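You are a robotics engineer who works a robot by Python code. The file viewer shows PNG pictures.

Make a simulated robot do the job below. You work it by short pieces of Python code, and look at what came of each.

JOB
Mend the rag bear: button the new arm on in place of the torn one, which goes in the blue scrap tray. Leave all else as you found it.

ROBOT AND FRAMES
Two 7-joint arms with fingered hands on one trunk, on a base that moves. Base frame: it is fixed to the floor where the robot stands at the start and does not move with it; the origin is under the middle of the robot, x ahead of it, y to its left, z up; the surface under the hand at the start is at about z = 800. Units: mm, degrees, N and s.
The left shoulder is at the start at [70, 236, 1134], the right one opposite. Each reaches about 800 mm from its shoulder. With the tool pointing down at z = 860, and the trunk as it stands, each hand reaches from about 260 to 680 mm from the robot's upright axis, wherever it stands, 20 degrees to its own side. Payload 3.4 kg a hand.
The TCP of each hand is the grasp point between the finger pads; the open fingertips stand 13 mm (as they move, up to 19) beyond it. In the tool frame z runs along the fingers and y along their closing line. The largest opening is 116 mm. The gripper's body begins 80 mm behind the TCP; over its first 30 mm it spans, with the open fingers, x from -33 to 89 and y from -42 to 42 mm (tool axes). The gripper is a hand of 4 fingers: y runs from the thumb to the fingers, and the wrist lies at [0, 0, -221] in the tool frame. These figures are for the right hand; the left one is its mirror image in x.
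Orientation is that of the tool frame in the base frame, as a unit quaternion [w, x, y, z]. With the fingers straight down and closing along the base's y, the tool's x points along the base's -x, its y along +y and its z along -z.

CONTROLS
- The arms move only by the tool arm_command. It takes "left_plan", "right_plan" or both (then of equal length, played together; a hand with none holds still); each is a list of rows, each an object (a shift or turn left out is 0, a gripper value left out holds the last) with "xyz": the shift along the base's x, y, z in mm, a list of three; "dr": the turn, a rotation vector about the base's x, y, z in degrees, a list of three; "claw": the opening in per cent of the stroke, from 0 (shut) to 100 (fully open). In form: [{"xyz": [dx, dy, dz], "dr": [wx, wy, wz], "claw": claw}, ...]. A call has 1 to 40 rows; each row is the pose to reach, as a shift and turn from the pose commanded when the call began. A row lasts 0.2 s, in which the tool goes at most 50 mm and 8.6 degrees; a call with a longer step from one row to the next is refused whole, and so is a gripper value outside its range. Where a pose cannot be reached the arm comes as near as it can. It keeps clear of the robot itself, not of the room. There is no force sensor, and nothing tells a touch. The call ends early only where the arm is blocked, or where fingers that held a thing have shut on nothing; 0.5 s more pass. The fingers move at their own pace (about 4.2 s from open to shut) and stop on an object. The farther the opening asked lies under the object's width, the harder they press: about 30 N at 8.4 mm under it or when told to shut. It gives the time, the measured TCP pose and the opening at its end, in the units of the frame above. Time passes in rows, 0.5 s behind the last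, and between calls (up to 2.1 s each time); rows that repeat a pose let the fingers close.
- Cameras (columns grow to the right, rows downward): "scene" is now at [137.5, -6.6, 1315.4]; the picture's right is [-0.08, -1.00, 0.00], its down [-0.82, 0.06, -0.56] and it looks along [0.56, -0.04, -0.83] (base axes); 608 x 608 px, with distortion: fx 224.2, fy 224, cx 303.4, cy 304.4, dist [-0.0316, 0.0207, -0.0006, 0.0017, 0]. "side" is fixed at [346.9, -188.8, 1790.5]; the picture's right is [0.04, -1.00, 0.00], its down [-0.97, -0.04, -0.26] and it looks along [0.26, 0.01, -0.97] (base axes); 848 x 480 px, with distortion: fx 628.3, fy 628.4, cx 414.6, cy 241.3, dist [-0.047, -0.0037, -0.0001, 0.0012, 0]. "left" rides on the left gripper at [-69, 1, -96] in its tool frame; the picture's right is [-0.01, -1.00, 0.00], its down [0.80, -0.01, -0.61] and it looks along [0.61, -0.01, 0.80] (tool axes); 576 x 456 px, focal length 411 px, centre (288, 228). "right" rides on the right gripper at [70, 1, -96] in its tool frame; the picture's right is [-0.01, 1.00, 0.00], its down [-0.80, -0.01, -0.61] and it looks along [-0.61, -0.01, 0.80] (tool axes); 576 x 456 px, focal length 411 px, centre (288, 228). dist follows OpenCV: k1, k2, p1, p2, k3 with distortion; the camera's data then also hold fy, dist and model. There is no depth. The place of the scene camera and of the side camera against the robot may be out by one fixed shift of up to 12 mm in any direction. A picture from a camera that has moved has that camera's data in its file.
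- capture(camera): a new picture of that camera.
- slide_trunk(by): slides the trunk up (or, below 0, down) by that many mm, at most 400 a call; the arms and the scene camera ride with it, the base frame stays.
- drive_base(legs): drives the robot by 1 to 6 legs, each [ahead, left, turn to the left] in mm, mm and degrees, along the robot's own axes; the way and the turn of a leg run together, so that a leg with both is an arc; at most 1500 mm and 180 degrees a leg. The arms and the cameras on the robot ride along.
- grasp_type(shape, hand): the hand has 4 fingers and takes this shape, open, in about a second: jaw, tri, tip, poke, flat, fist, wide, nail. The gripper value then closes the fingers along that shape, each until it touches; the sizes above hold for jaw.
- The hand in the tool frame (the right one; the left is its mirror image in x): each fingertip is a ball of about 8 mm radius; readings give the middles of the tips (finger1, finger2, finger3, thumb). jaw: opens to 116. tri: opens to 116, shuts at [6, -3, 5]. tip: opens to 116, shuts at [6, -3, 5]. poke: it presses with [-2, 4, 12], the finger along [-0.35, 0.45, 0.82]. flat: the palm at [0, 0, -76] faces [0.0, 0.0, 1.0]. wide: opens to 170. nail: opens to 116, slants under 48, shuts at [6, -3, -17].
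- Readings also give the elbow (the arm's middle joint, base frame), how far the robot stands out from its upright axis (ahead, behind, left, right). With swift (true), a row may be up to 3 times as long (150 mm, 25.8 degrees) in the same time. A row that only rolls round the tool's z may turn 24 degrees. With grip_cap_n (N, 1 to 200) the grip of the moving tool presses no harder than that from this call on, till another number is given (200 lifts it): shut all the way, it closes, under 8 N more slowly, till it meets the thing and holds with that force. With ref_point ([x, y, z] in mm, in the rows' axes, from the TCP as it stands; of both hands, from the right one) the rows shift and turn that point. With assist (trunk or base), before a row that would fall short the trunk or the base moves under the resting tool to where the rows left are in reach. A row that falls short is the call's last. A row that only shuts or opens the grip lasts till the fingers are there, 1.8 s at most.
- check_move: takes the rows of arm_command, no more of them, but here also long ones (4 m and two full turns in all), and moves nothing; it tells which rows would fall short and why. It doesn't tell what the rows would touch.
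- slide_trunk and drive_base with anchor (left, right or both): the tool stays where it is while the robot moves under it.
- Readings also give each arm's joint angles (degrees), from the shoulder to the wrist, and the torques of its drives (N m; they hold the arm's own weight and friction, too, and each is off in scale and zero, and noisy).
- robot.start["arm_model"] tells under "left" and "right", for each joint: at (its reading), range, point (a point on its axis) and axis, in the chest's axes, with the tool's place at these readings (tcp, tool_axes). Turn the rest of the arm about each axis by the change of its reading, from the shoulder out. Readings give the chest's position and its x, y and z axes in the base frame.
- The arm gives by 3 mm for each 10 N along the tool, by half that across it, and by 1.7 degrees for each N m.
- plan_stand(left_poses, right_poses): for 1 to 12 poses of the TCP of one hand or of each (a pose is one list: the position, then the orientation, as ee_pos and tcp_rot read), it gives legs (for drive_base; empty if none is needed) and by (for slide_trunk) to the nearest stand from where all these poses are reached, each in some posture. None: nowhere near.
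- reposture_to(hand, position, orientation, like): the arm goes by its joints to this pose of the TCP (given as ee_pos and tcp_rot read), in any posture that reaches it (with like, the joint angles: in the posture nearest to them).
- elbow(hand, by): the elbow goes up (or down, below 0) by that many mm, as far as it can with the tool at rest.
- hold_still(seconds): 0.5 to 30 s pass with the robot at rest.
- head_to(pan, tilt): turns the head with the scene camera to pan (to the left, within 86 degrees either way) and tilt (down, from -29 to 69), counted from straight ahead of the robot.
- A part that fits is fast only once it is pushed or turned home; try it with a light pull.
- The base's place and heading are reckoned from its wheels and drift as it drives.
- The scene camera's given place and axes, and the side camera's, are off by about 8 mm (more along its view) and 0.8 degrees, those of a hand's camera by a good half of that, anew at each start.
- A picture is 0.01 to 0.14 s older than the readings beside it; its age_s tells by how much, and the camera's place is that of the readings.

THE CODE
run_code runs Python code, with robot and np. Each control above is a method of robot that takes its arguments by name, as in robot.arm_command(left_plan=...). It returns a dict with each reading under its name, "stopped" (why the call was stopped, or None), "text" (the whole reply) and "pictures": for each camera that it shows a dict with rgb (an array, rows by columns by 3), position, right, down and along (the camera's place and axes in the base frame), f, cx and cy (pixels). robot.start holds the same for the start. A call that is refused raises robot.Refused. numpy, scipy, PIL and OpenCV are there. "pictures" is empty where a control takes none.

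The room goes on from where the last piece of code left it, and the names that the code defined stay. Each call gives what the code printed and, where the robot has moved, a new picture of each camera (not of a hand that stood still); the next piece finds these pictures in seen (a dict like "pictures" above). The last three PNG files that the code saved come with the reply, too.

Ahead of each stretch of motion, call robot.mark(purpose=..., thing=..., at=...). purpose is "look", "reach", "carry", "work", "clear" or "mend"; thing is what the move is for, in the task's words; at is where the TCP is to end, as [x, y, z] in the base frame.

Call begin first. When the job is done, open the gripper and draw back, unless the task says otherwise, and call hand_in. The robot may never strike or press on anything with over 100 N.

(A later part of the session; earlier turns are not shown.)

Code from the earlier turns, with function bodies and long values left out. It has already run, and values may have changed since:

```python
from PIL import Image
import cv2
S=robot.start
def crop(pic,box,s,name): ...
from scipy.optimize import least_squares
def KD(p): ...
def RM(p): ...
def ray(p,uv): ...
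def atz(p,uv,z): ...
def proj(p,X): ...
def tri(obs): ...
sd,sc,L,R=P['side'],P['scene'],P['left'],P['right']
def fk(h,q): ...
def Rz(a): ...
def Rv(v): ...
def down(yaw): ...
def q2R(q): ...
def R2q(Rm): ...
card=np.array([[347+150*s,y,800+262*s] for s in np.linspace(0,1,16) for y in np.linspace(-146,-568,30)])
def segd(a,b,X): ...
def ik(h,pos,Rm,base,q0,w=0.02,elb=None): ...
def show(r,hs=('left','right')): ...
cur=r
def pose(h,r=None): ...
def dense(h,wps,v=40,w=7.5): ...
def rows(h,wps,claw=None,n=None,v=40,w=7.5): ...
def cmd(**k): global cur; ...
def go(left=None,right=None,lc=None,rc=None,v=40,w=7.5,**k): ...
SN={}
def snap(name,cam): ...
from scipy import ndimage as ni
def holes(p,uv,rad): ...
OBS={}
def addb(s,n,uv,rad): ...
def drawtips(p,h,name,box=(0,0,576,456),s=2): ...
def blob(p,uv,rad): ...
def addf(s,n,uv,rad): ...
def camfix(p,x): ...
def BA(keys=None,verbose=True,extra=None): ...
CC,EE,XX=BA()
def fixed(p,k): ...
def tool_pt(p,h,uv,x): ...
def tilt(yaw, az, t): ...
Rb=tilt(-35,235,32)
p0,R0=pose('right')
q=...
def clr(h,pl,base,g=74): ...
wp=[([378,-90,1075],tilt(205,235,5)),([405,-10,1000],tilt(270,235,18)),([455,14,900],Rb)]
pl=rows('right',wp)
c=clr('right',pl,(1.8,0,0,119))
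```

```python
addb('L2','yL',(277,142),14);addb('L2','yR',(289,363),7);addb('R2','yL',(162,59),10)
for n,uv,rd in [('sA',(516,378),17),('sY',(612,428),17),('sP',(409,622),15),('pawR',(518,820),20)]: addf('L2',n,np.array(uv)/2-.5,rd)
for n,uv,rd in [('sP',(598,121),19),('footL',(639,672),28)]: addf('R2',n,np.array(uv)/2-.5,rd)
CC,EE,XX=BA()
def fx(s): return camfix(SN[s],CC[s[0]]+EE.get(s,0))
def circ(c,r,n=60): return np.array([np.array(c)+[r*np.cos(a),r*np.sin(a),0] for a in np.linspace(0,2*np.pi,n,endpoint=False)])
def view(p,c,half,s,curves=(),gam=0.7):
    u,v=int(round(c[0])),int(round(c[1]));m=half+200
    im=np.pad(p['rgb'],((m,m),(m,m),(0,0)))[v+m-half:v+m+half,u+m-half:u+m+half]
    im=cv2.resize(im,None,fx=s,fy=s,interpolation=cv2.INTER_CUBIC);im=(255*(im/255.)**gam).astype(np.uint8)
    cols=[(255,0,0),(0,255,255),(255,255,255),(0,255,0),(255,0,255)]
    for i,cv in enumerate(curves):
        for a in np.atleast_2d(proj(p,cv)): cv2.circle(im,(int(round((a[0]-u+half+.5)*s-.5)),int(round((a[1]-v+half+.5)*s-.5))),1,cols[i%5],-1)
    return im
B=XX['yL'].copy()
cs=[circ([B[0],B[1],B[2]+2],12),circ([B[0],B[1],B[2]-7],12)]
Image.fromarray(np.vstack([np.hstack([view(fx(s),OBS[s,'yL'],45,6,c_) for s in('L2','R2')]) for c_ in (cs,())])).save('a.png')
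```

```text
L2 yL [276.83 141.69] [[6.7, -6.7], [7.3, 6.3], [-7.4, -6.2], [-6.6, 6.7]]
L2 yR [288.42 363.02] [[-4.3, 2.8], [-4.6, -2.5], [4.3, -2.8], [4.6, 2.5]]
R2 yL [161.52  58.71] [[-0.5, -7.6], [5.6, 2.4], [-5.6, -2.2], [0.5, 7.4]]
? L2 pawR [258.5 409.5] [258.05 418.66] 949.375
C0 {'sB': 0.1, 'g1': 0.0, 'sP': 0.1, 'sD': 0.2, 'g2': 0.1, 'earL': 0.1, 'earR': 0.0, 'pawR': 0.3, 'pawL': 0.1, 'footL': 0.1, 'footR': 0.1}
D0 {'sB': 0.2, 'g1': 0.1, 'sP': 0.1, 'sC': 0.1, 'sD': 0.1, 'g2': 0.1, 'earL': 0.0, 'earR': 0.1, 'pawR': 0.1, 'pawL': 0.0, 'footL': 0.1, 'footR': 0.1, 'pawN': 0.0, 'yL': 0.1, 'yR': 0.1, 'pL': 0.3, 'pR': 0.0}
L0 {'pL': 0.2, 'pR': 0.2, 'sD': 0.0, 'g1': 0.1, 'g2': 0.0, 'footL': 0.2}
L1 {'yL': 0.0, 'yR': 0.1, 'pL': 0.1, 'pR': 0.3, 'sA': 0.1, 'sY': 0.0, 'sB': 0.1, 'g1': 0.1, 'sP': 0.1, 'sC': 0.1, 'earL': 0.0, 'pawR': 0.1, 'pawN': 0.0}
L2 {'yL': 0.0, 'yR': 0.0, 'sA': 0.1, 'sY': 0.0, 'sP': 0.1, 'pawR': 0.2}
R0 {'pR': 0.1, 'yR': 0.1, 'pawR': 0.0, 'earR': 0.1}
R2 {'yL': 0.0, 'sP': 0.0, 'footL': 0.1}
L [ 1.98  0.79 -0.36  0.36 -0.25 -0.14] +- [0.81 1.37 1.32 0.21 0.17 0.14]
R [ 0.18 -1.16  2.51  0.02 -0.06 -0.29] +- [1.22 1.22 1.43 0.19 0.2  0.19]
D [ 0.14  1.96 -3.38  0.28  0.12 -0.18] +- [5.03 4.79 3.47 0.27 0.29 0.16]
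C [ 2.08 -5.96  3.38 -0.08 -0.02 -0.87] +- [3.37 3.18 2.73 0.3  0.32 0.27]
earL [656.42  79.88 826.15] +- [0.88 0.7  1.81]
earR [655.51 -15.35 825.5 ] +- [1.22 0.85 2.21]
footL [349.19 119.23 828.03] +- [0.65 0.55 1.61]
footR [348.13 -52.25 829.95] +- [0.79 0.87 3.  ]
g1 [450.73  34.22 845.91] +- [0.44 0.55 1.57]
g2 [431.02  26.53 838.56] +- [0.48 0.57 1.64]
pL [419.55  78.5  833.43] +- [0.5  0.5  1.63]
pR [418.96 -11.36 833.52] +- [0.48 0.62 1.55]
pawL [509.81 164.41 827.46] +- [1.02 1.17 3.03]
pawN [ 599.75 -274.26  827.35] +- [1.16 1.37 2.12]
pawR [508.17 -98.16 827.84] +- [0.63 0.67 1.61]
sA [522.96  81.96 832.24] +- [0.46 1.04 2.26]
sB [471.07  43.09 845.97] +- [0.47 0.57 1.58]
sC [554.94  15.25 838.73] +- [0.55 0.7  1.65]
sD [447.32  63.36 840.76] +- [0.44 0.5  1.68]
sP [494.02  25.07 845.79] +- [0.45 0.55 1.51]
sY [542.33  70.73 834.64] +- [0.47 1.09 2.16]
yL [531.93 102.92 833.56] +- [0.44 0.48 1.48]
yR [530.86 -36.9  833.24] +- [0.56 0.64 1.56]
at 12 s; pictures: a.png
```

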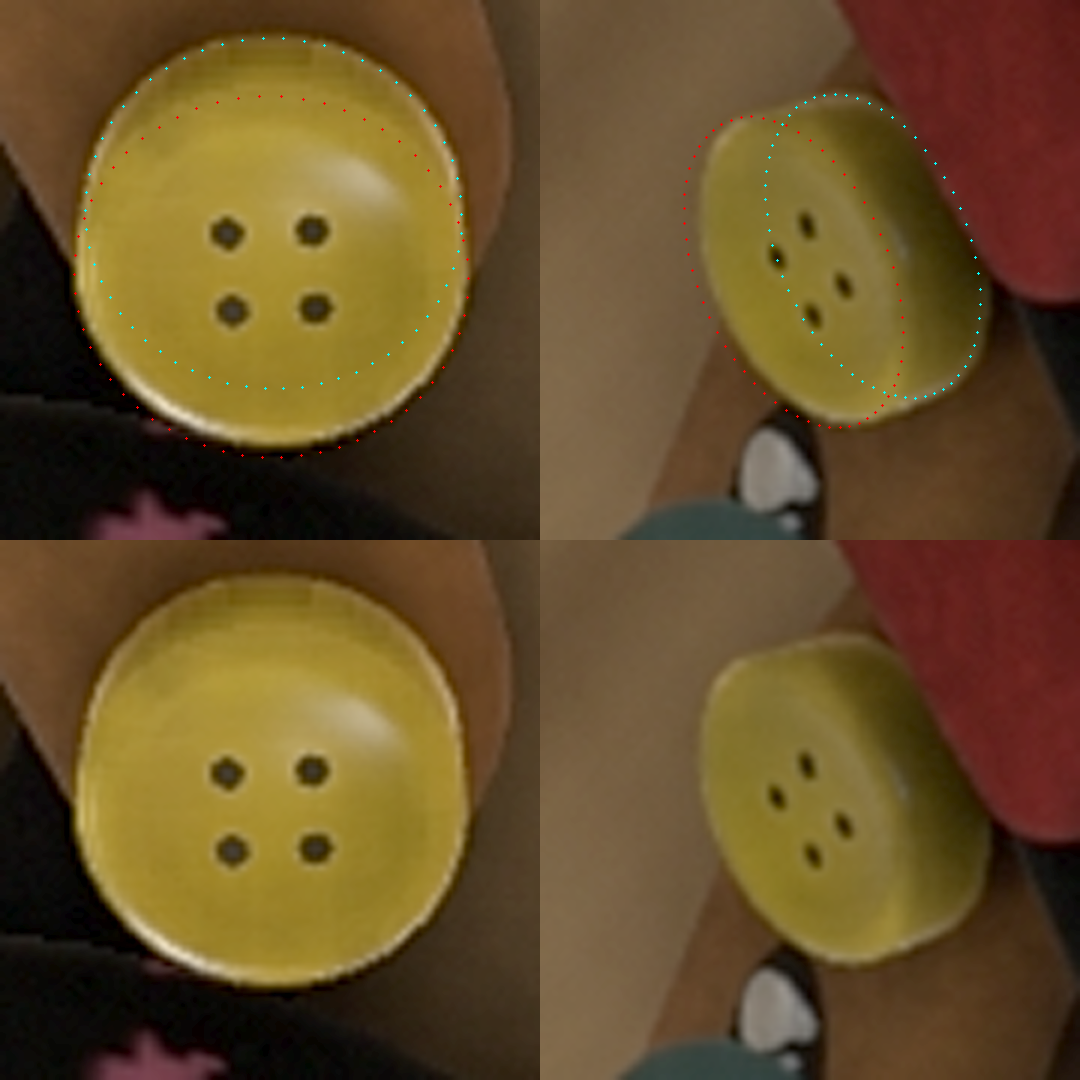

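```python
cur=SN['R2']['r'];print(cur['left_ee_pos'],cur['right_ee_pos'])
RL=tilt(-84,-84,18);PIN=np.array([19,0,5.])
tgt=np.array([531.9,102.9,830.5])-RL@PIN
robot.mark(purpose='reach',thing='button of the torn arm',at=tgt.tolist())
go(left=[(tgt+[0,0,20],RL),(tgt,RL)],v=12);show(cur,['left'])
snap('L3','left');snap('R3','right');cur=SN['R3']['r'];print(tgt,cur['left_ee_pos'])
drawtips(fx('L3'),'left','a.png',(140,100,440,340),4);drawtips(fx('R3'),'left','b.png',(40,0,300,160),4)
```

```text
[533.0, 100.5, 877.3] [454.3, 16.1, 901.8]
t 14.1 stopped None base [1.8, -0.4, 0.2] chest [4.8, 0.2, 1254.1]
left [529.4, 119.3, 841.4] yaw -84.0 z [-0.034, 0.307, -0.951] w 35.0 tri
   tips [[-19.5, 25.0, 3.5], [19.3, 24.8, 4.7], [18.6, -25.2, 4.0], [-18.7, -25.1, 5.8]]
   q [59.1, 7.9, -75.5, 54.8, -131.6, 94.3, 52.3] elbow [310.5, 245.3, 1118.3]
   tau [12.61, -1.63, 3.07, 1.66, -0.21, 0.27, -0.09]
[530.17 119.33 841.13] [529.4, 119.3, 841.4]
at 14 s; pictures: scene, left, side, a.png, b.png
```

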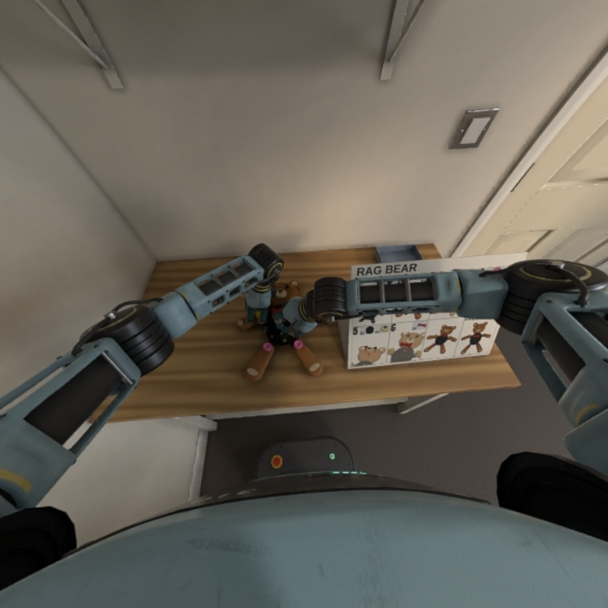

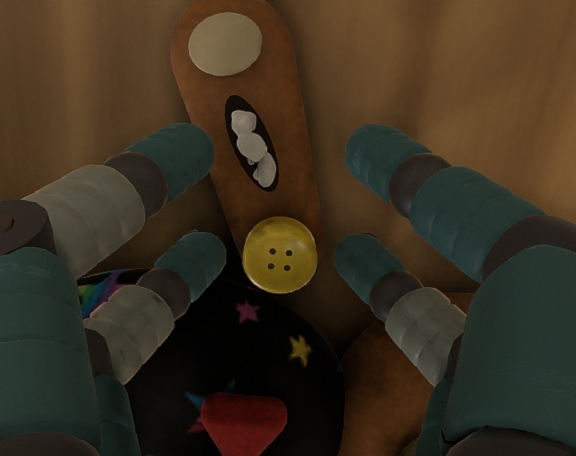

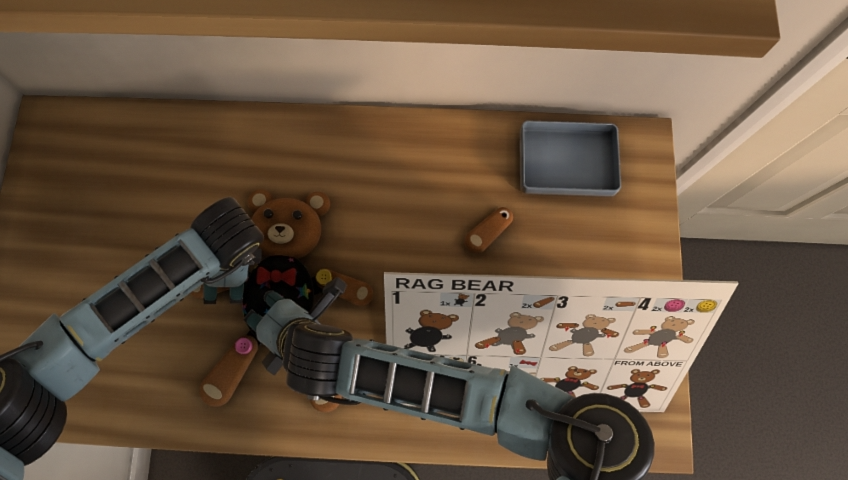

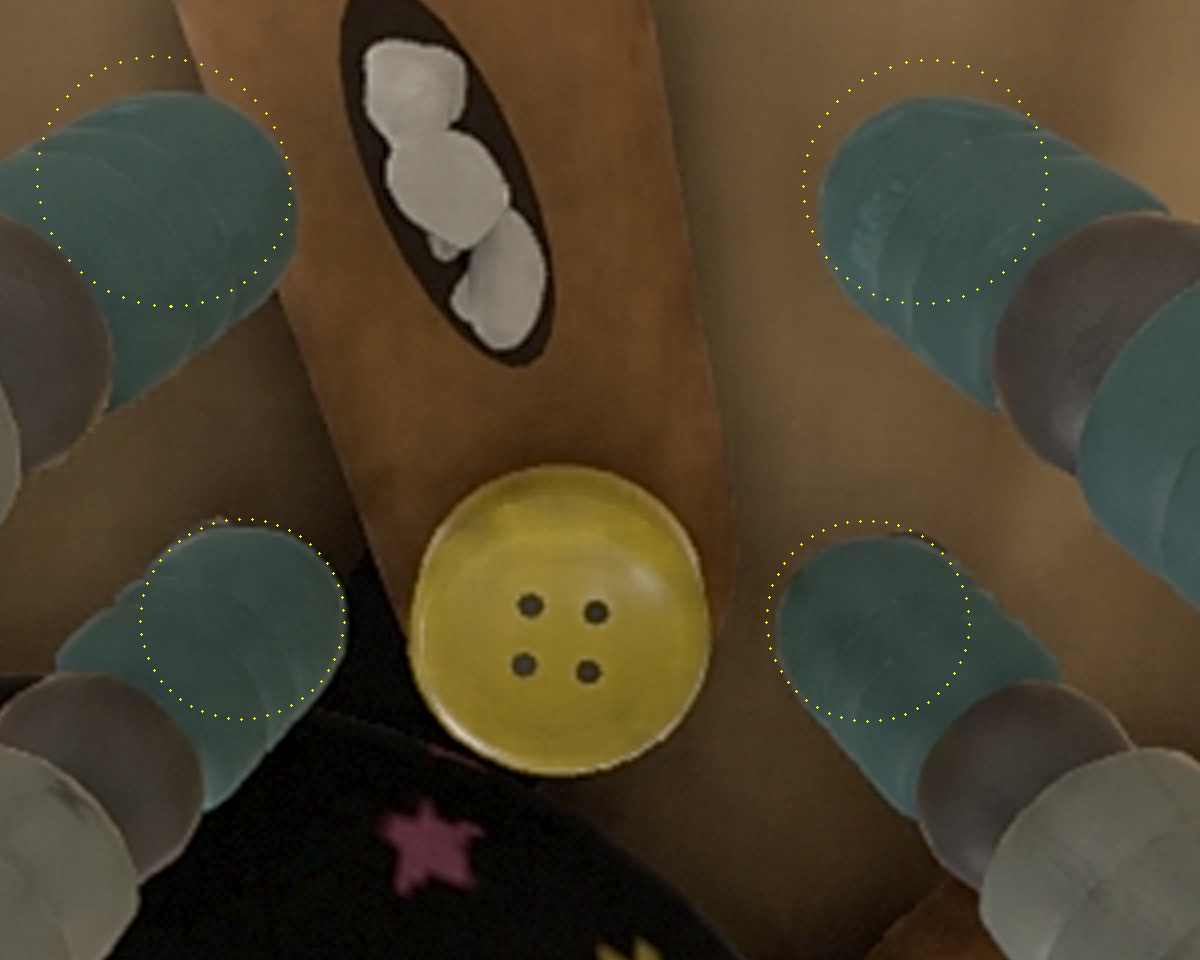

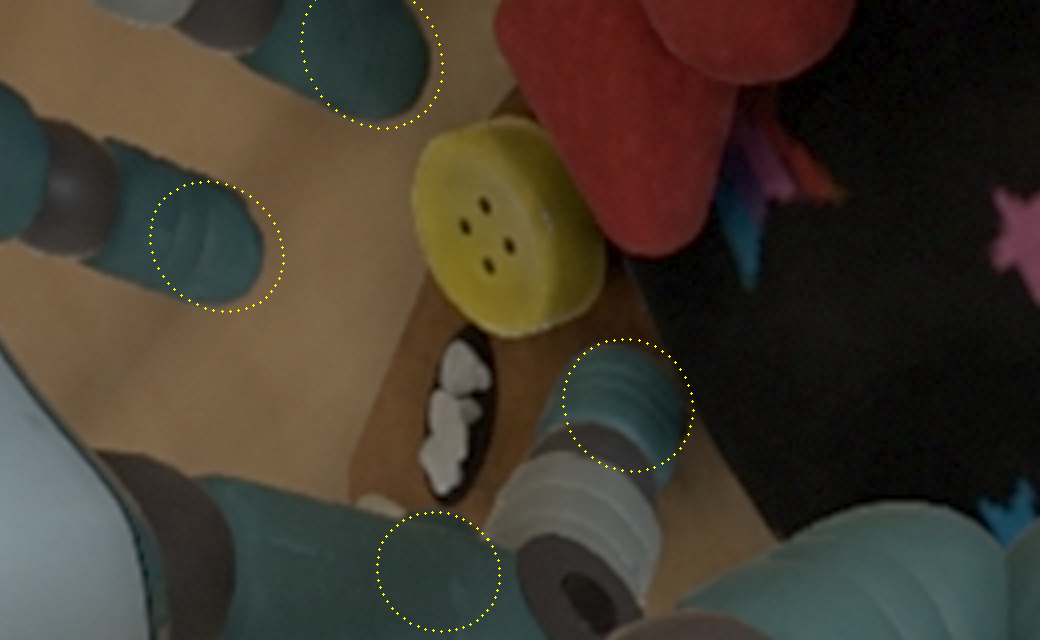

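```python
addb('L3','yL',(280,259),15);addb('R3','yL',(162,59),10)
for n,uv,rd in [('sA',(247,312),18),('sY',(300,349),20),('pawL',(225,44),42)]: addf('L3',n,uv,rd)
CC,EE,XX=BA(verbose=False);print(XX['yL'],XX['pawL'],XX['sP'],CC['L'],CC['R'])
Rb=tilt(-35,235,34)
robot.mark(purpose='reach',thing='rag bear (to steady it)',at=[473,29,857.5])
pL,_=pose('left')
go(right=[([470,27,870],Rb),([473,29,857.5],Rb)],left=[(pL+[0,0,-1.6],None)],v=12);show(cur)
robot.mark(purpose='reach',thing='button of the torn arm',at=cur['left_ee_pos'])
cmd(left_plan=[{'claw':0}],grip_cap_n=25);show(cur)
snap('L4','left');crop(SN['L4'],(140,100,440,340),4,'a.png')
```

```text
L3 yL [279.51 259.23] [[9.1, -6.6], [-7.3, -8.3], [7.1, 8.3], [-8.9, 6.6]]
R3 yL [161.33  58.65] [[-0.5, -7.6], [5.6, 2.5], [-5.5, -2.3], [0.4, 7.4]]
[531.97 103.06 832.21] [509.98 163.88 826.56] [494.09  25.22 844.45] [ 2.15 -0.51  0.67  0.43 -0.22 -0.13] [ 0.81 -2.06  3.62  0.04 -0.03 -0.31]
t 16.0 stopped None base [1.8, -0.4, 0.2] chest [2.2, -0.8, 1254.4]
left [528.6, 117.3, 838.4] yaw -84.0 z [-0.031, 0.307, -0.951] w 35.0 tri
   tips [[-19.5, 25.0, 3.5], [19.3, 24.8, 4.7], [18.6, -25.2, 4.0], [-18.7, -25.1, 5.8]]
   q [59.0, 7.4, -75.7, 53.9, -131.7, 93.7, 52.0] elbow [308.2, 245.1, 1120.0]
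   tau [13.25, -1.57, 3.01, 2.03, -0.14, 0.3, -0.08]
right [472.5, 27.5, 857.6] yaw -34.8 z [0.321, 0.461, -0.828] w 0.1 jaw
   tips [[19.0, 7.5, 3.1], [-19.2, 5.9, 2.6], [-19.2, -7.0, 3.5], [18.2, -6.2, 4.0]]
   q [65.7, 28.7, -100.1, 97.6, -132.0, 41.1, 29.4] elbow [299.5, -344.8, 1145.9]
   tau [13.48, -0.06, 6.43, 1.19, -0.22, 0.05, -0.01]
t 18.0 stopped None base [1.8, -0.4, 0.2] chest [2.4, -0.7, 1254.3]
left [529.4, 118.6, 837.6] yaw -84.0 z [-0.031, 0.307, -0.951] w 5.8 tri
   tips [[-19.2, 7.4, 3.7], [19.3, 18.2, 5.1], [19.3, -18.0, 5.1], [-19.3, -6.1, 4.0]]
   q [59.0, 7.4, -75.6, 53.7, -131.7, 93.7, 52.0] elbow [308.2, 245.1, 1120.0]
   tau [12.91, -1.56, 3.04, 1.85, -0.25, 0.37, -0.09]
right [472.7, 27.6, 857.5] yaw -34.8 z [0.321, 0.461, -0.828] w 0.1 jaw
   tips [[19.1, 5.2, 3.9], [-18.7, 5.1, 4.3], [-18.7, -8.8, 6.5], [18.6, -8.5, 5.5]]
   q [65.7, 28.7, -100.1, 97.6, -132.0, 41.1, 29.3] elbow [299.5, -344.8, 1145.9]
   tau [13.72, 0.46, 6.32, 1.28, -0.14, -0.08, -0.04]
at 18 s; pictures: scene, right, left, side, a.png
```

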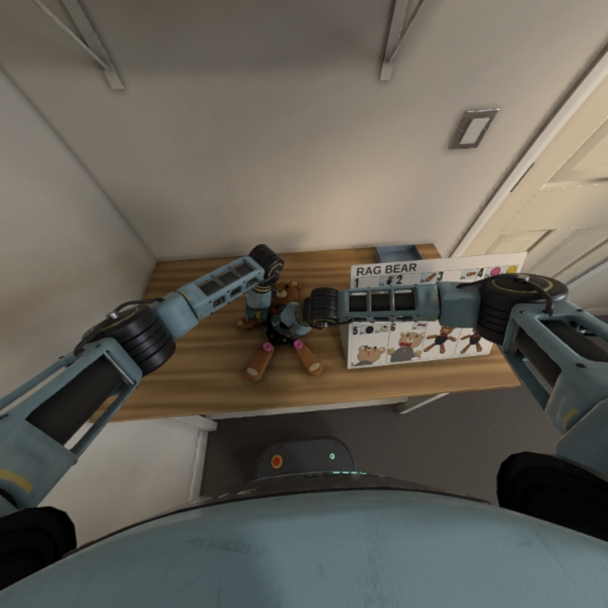

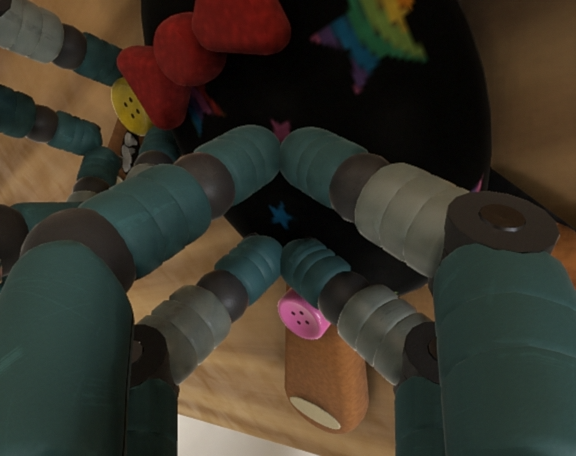

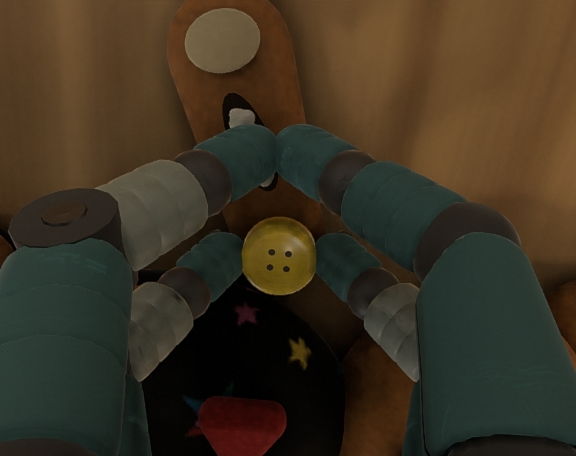

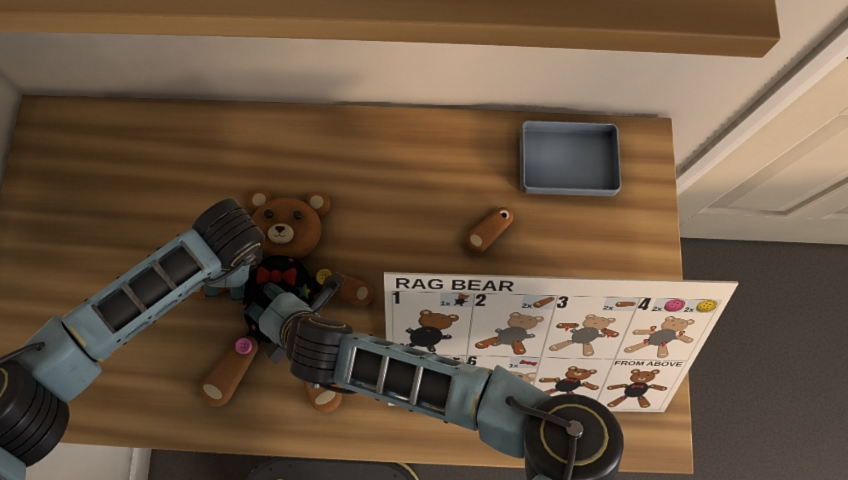

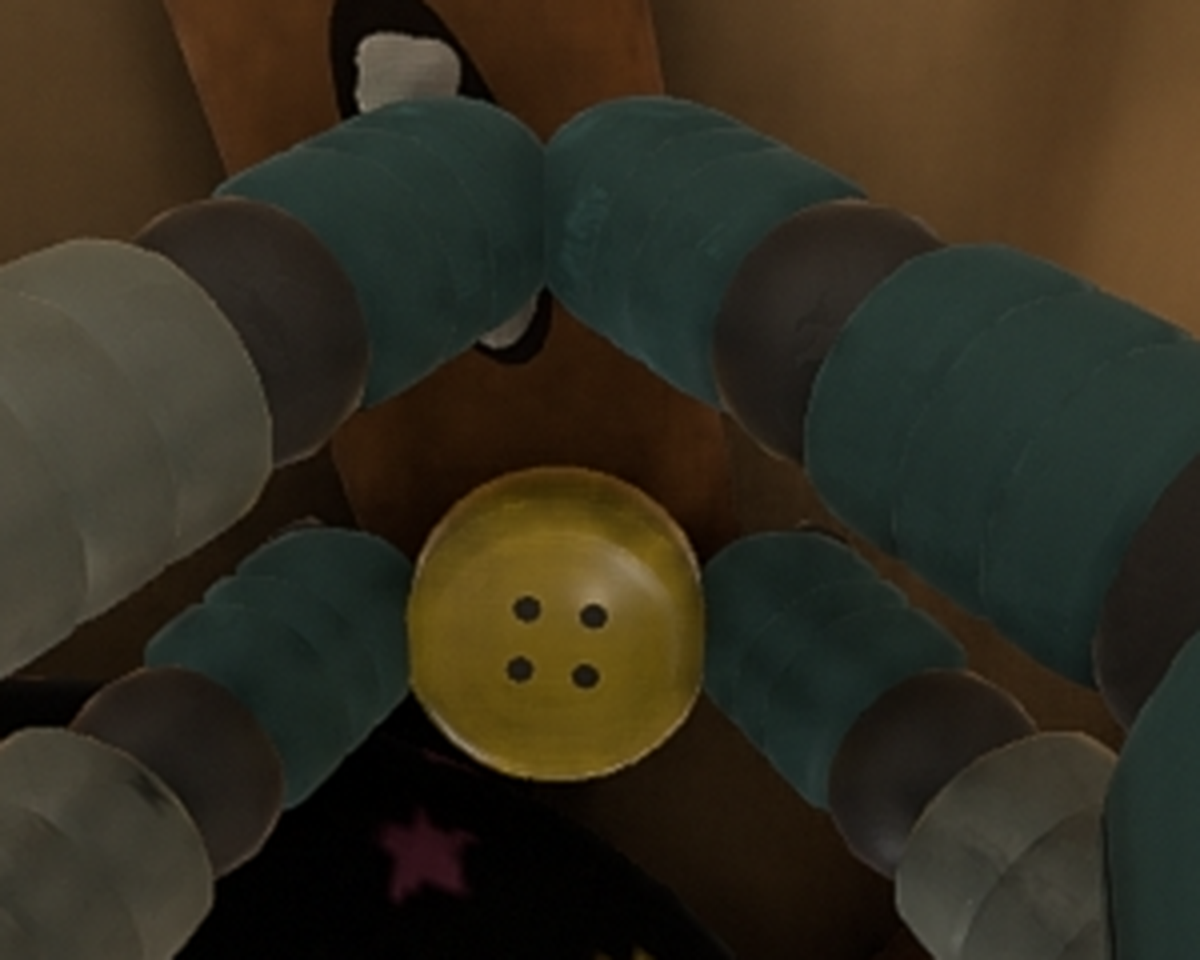

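```python
snap('R4','right');show(SN['R4']['r'])
pL,_=pose('left')
robot.mark(purpose='work',thing='button of the torn arm (pull it off)',at=(pL+[0,0,12]).tolist())
cmd(left_plan=[{'xyz':[0,0,z]} for z in (1.5,3,5,7,9.5,12)]);show(cur)
snap('L5','left');snap('R5','right');crop(SN['L5'],(140,100,440,340),4,'a.png')
Image.fromarray(np.hstack([view(SN[s],(140,105),70,4) for s in('R4','R5')])).save('b.png')
```

```text
t 18.0 stopped None base [1.8, -0.4, 0.2] chest [2.4, -0.7, 1254.3]
left [529.4, 118.6, 837.6] yaw -84.0 z [-0.031, 0.307, -0.951] w 5.8 tri
   tips [[-19.2, 7.4, 3.7], [19.3, 18.2, 5.1], [19.3, -18.0, 5.1], [-19.3, -6.1, 4.0]]
   q [59.0, 7.4, -75.6, 53.7, -131.7, 93.7, 52.0] elbow [308.2, 245.1, 1120.0]
   tau [12.91, -1.56, 3.04, 1.85, -0.25, 0.37, -0.09]
right [472.7, 27.6, 857.5] yaw -34.8 z [0.321, 0.461, -0.828] w 0.1 jaw
   tips [[19.1, 5.2, 3.9], [-18.7, 5.1, 4.3], [-18.7, -8.8, 6.5], [18.6, -8.5, 5.5]]
   q [65.7, 28.7, -100.1, 97.6, -132.0, 41.1, 29.3] elbow [299.5, -344.8, 1145.9]
   tau [13.72, 0.46, 6.32, 1.28, -0.14, -0.08, -0.04]
t 19.9 stopped None base [1.8, -0.4, 0.2] chest [4.5, -0.4, 1254.5]
left [529.5, 118.6, 849.4] yaw -84.0 z [-0.033, 0.309, -0.951] w 6.8 tri
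   tips [[-18.7, 7.1, 3.8], [19.3, 18.2, 5.1], [19.3, -18.0, 5.1], [-19.3, -6.1, 4.0]]
   q [59.7, 8.5, -75.3, 56.6, -131.3, 95.6, 52.9] elbow [311.0, 250.4, 1119.1]
   tau [13.99, -1.0, 3.77, 2.37, -0.31, 0.52, -0.07]
right [473.5, 28.8, 855.9] yaw -34.8 z [0.321, 0.461, -0.828] w 11.5 jaw
   tips [[19.2, 5.1, 0.4], [-19.3, 4.3, 0.3], [-18.8, -7.4, 1.8], [19.3, -8.4, 2.1]]
   q [65.7, 28.6, -100.1, 97.5, -132.1, 41.0, 29.4] elbow [298.7, -341.2, 1143.0]
   tau [14.13, -0.02, 6.6, 1.71, 0.03, 0.18, -0.05]
at 20 s; pictures: scene, right, left, side, a.png, b.png
```

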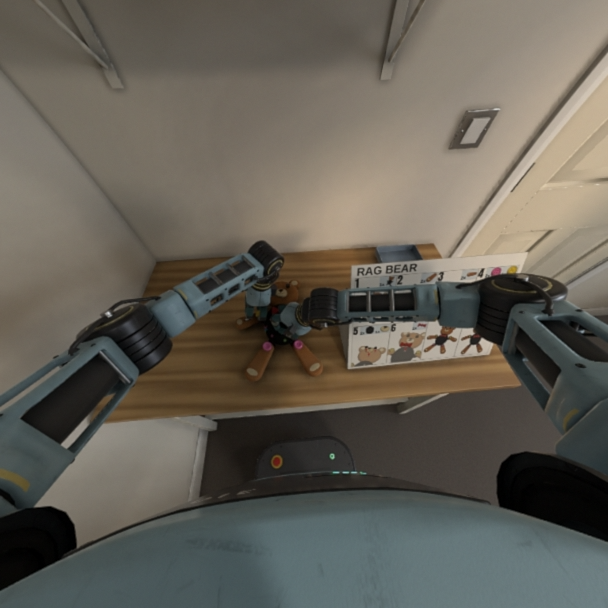

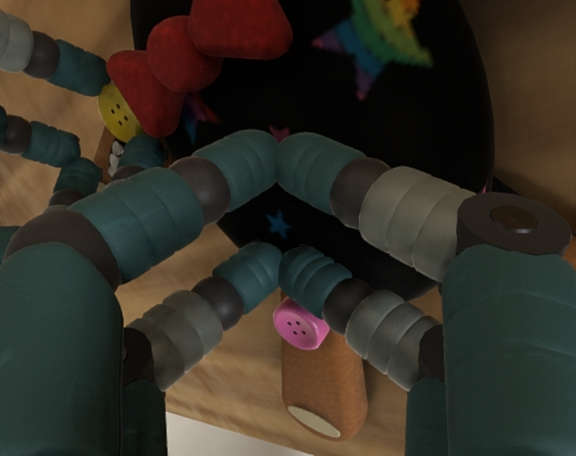

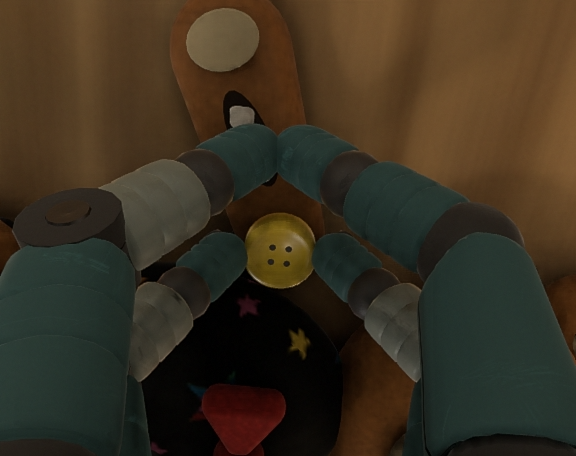

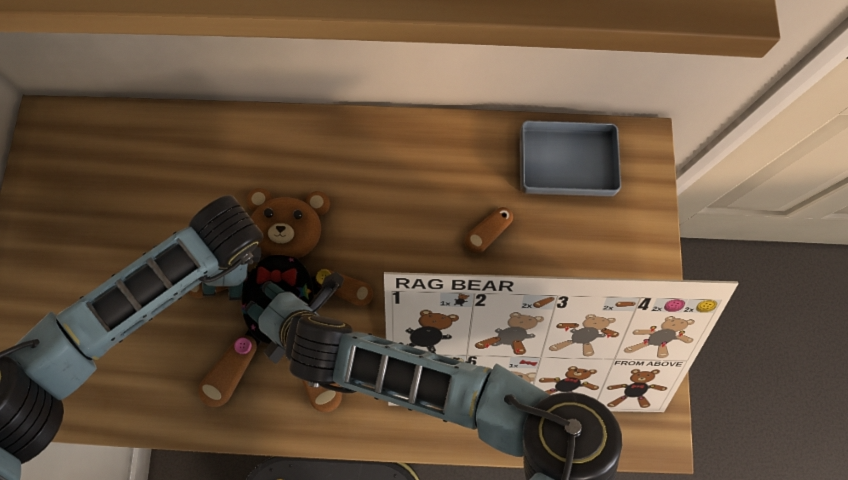

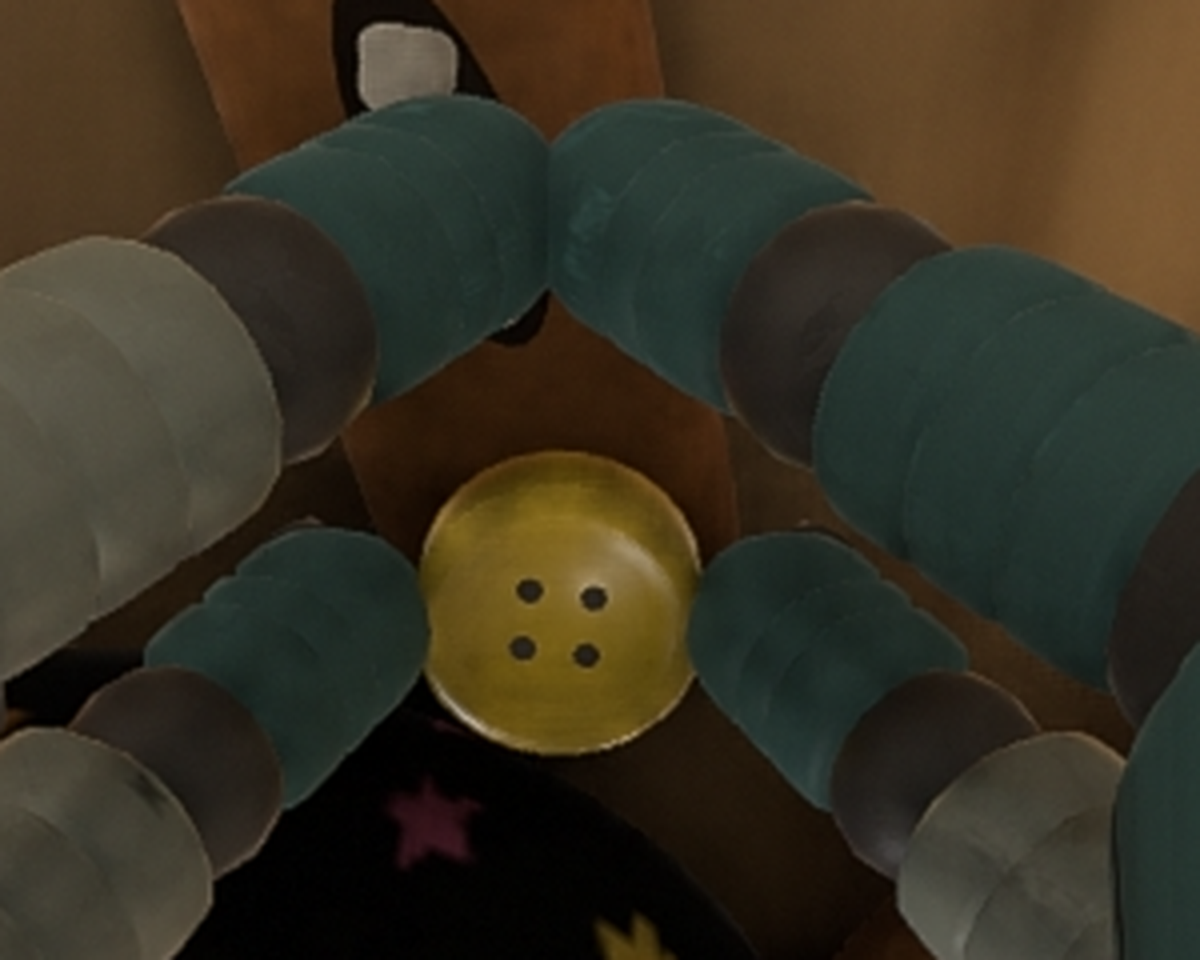

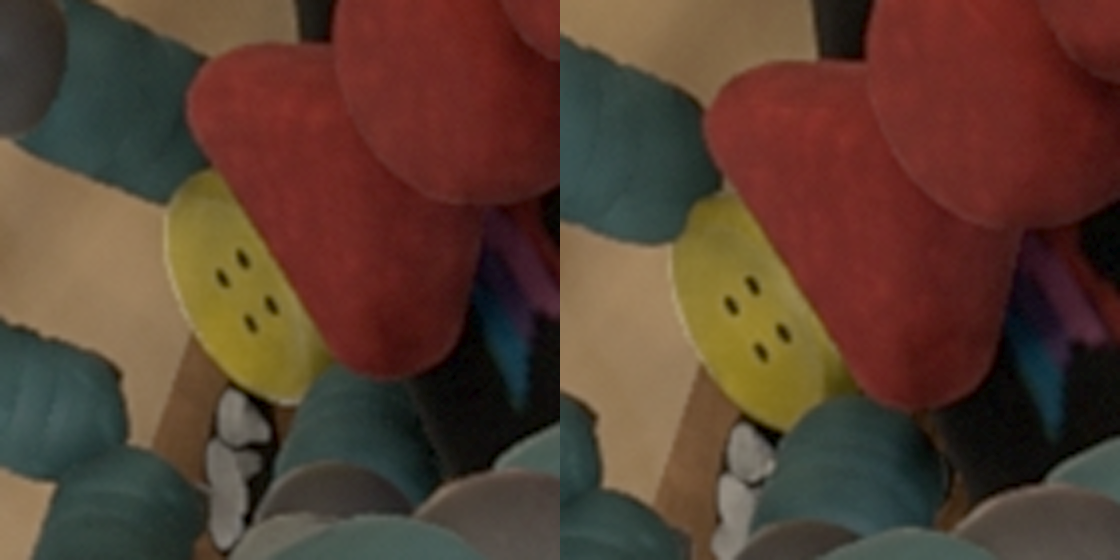

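```python
snap('L6','left');snap('R6','right');cur=SN['R6']['r'];show(cur)
def hinfo(s,uv=(279,258)):
    h=holes(SN[s],uv,17);c=h.mean(0);return c,np.linalg.norm(h-c,axis=1).mean()
for s in('L3','L4','L5','L6'):print(s,hinfo(s))
def jac(h,r):
    q=np.array(r[h+'_joint angles']);J=np.array([(fk(h,q+0.01*np.eye(7)[i])[0]-fk(h,q)[0])/np.radians(0.01)/1000 for i in range(7)]);return J
print(jac('left',cur).T);print(jac('right',cur).T)
Image.fromarray(np.vstack([np.hstack([SN[s]['rgb'] for s in ss]) for ss in(('L4','L6'),('R4','R6'))])).save('a.png')
crop(sd,(540,285,730,370),6,'b.png')
```

```text
t 19.9 stopped None base [1.8, -0.4, 0.2] chest [4.5, -0.4, 1254.5]
left [529.5, 118.6, 849.4] yaw -84.0 z [-0.033, 0.309, -0.951] w 6.8 tri
   tips [[-18.7, 7.1, 3.8], [19.3, 18.2, 5.1], [19.3, -18.0, 5.1], [-19.3, -6.1, 4.0]]
   q [59.7, 8.5, -75.3, 56.6, -131.3, 95.6, 52.9] elbow [311.0, 250.4, 1119.1]
   tau [13.99, -1.0, 3.77, 2.37, -0.31, 0.52, -0.07]
right [473.5, 28.8, 855.9] yaw -34.8 z [0.321, 0.461, -0.828] w 11.5 jaw
   tips [[19.2, 5.1, 0.4], [-19.3, 4.3, 0.3], [-18.8, -7.4, 1.8], [19.3, -8.4, 2.1]]
   q [65.7, 28.6, -100.1, 97.5, -132.1, 41.0, 29.4] elbow [298.7, -341.2, 1143.0]
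   tau [14.13, -0.02, 6.6, 1.71, 0.03, 0.18, -0.05]
L3 (array([279.51, 259.24]), np.float64(11.07028196243039))
L4 (array([278.69, 260.29]), np.float64(11.257509147284619))
L5 (array([279.08, 255.36]), np.float64(10.837260082375238))
L6 (array([279.14, 253.39]), np.float64(12.003713743341487))
[[ 0.4   0.1   0.12 -0.04 -0.16 -0.15  0.  ]
 [ 0.    0.6  -0.12 -0.31 -0.14  0.15 -0.  ]
 [ 0.46 -0.06  0.17  0.11 -0.04  0.05 -0.  ]]
[[ 0.39  0.24  0.28 -0.36 -0.14 -0.    0.  ]
 [ 0.   -0.53  0.17  0.29  0.02 -0.19 -0.  ]
 [ 0.4  -0.11  0.4   0.15 -0.04 -0.11  0.  ]]
at 22 s; pictures: a.png, b.png
```

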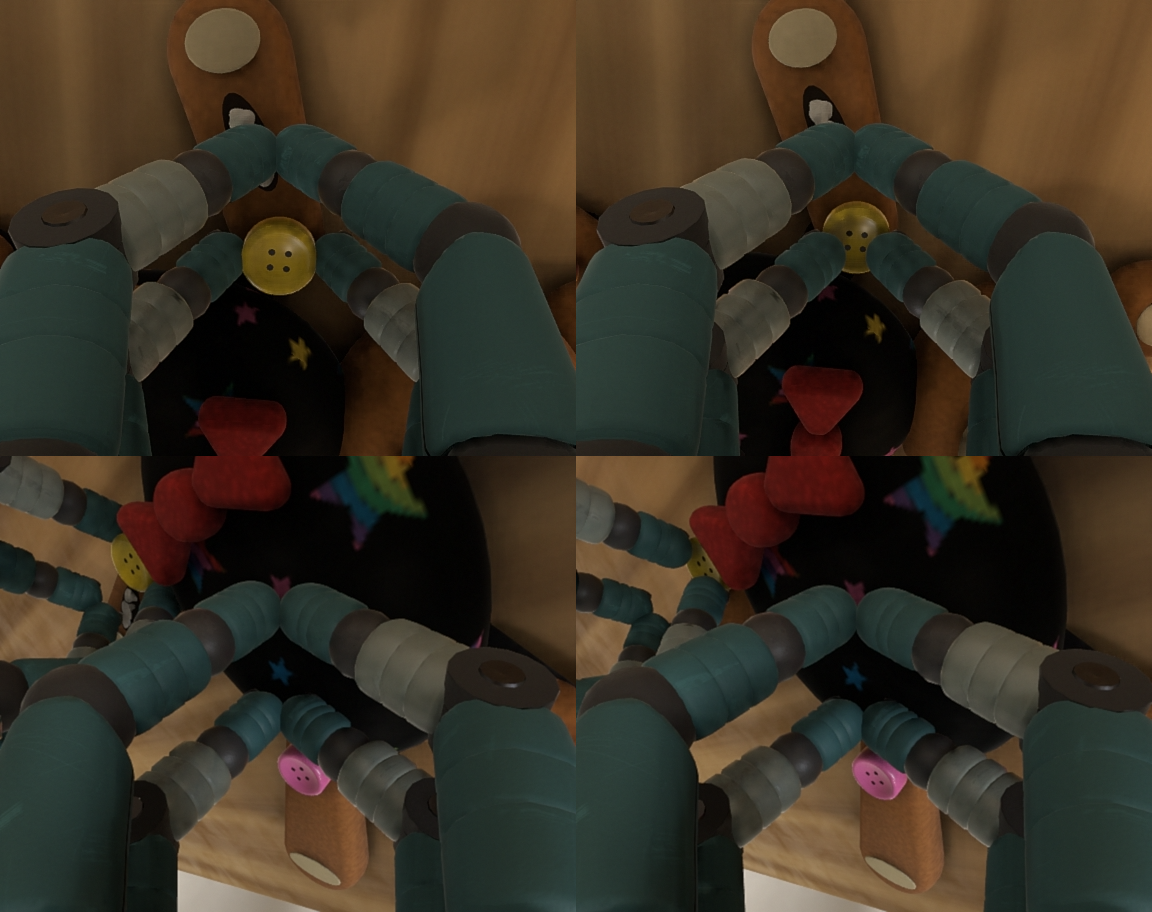

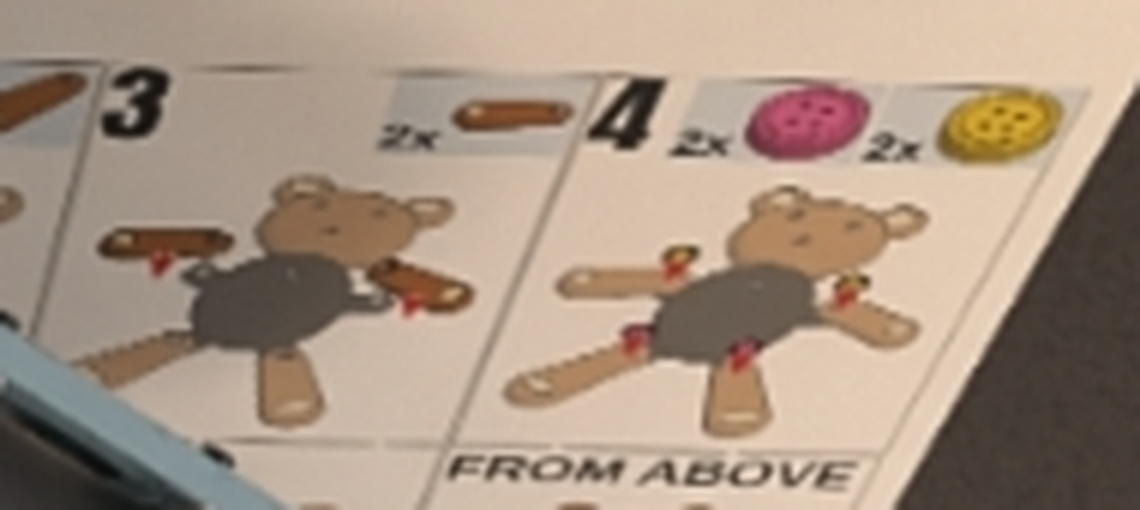

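```python
def handpts(h,p,Rm,g):
    o=[];sx=1 if h=='right' else -1
    for x in(19,-19):
        for s in(1,-1):
            k=np.array([(x,s*g,5,8),(x,s*(g+8),-14,10),(x,s*(0.5*g+36),-38,14),(x,s*32,-90,15),(x,s*20,-125,22)])
            for i in range(4):o+=[k[i]+(k[i+1]-k[i])*a for a in np.linspace(0,1,6)]
    o+=[(0,0,z,42) for z in(-140,-170)]+[(0,0,-221,62),(72*sx,0,-100,27),(50*sx,0,-120,15)]
    o=np.array(o,float);return p+o[:,:3]@Rm.T,o[:,3]
def gap(a,b): return (np.linalg.norm(a[0][:,None]-b[0],axis=2)-a[1][:,None]-b[1]).min()
for pr in [(473,29),(481,35),(483,42),(478,45),(485,50)]:
    print(pr,[round(gap(handpts('left',np.array([529.5,118.6,z]),RL,24),handpts('right',np.array([*pr,855]),Rb,13.5))) for z in(837,850,865,880)])
print(atz(fx('L2'),(234,264),856),atz(fx('L2'),(300,258),856))
print(tri([(fx('L2'),(270,313)),(fx('R4'),(188,50)),(fx('L1'),(266,236))]))
r=robot.capture(camera='side');print(r.keys())
```

```text
(473, 29) [11, 10, 9, 10]
(481, 35) [1, 0, 0, 1]
(483, 42) [-4, -6, -7, -6]
(478, 45) [-5, -3, -5, -6]
(485, 50) [-9, -11, -13, -14]
[513.86  64.5  856.  ] [539.14  66.52 856.  ]
(array([525.4 ,  32.19, 852.9 ]), [0.1, 0.2, 0.2])
dict_keys(['stopped', 'text', 'taken', 'pictures'])
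at 24 s; pictures: none, as the robot has not moved
```

```python
robot.mark(purpose='mend',thing='button of the torn arm (grip anew)',at=[529.5,118.8,837])
cmd(left_plan=[{'xyz':[0,0,1.5],'claw':29}]+[{'xyz':[0,0,z],'claw':29} for z in(2,2,1.5,0.5,-1,-5,-10)]+[{'xyz':[0,0.3,-12.8]}],
    right_plan=[{'xyz':[0.5,0.5,3],'claw':10}]+[{'xyz':[1.5,1.5,z],'claw':10} for z in(6,6.5,6,4,2,0,-1.5,-3)])
show(cur)
snap('L7','left');snap('R7','right');print(hinfo('L7'));crop(SN['L7'],(140,100,440,340),4,'a.png')
```

```text
t 27.3 stopped None base [1.9, -0.4, 0.2] chest [2.2, -1.1, 1254.8]
left [529.2, 119.2, 837.7] yaw -84.0 z [-0.031, 0.307, -0.951] w 33.9 tri
   tips [[-18.6, 24.4, 4.7], [19.4, 25.3, 5.2], [18.6, -25.2, 5.3], [-19.5, -25.1, 5.4]]
   q [59.0, 7.5, -75.9, 53.8, -131.6, 93.6, 52.0] elbow [306.6, 243.2, 1119.1]
   tau [13.3, -1.51, 2.81, 1.84, -0.23, 0.3, -0.09]
right [474.3, 30.6, 860.9] yaw -34.9 z [0.323, 0.461, -0.826] w 12.2 jaw
   tips [[18.7, 11.0, 4.2], [-19.2, 10.7, 4.1], [-19.2, -13.8, 4.4], [19.1, -13.6, 4.8]]
   q [65.8, 28.3, -99.6, 97.1, -131.5, 41.1, 28.8] elbow [299.6, -339.7, 1141.6]
   tau [5.5, 2.3, -2.32, 0.19, 0.71, 1.55, -0.04]
(array([281.46, 261.1 ]), np.float64(11.277057609113053))
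at 27 s; pictures: scene, right, left, side, a.png
```

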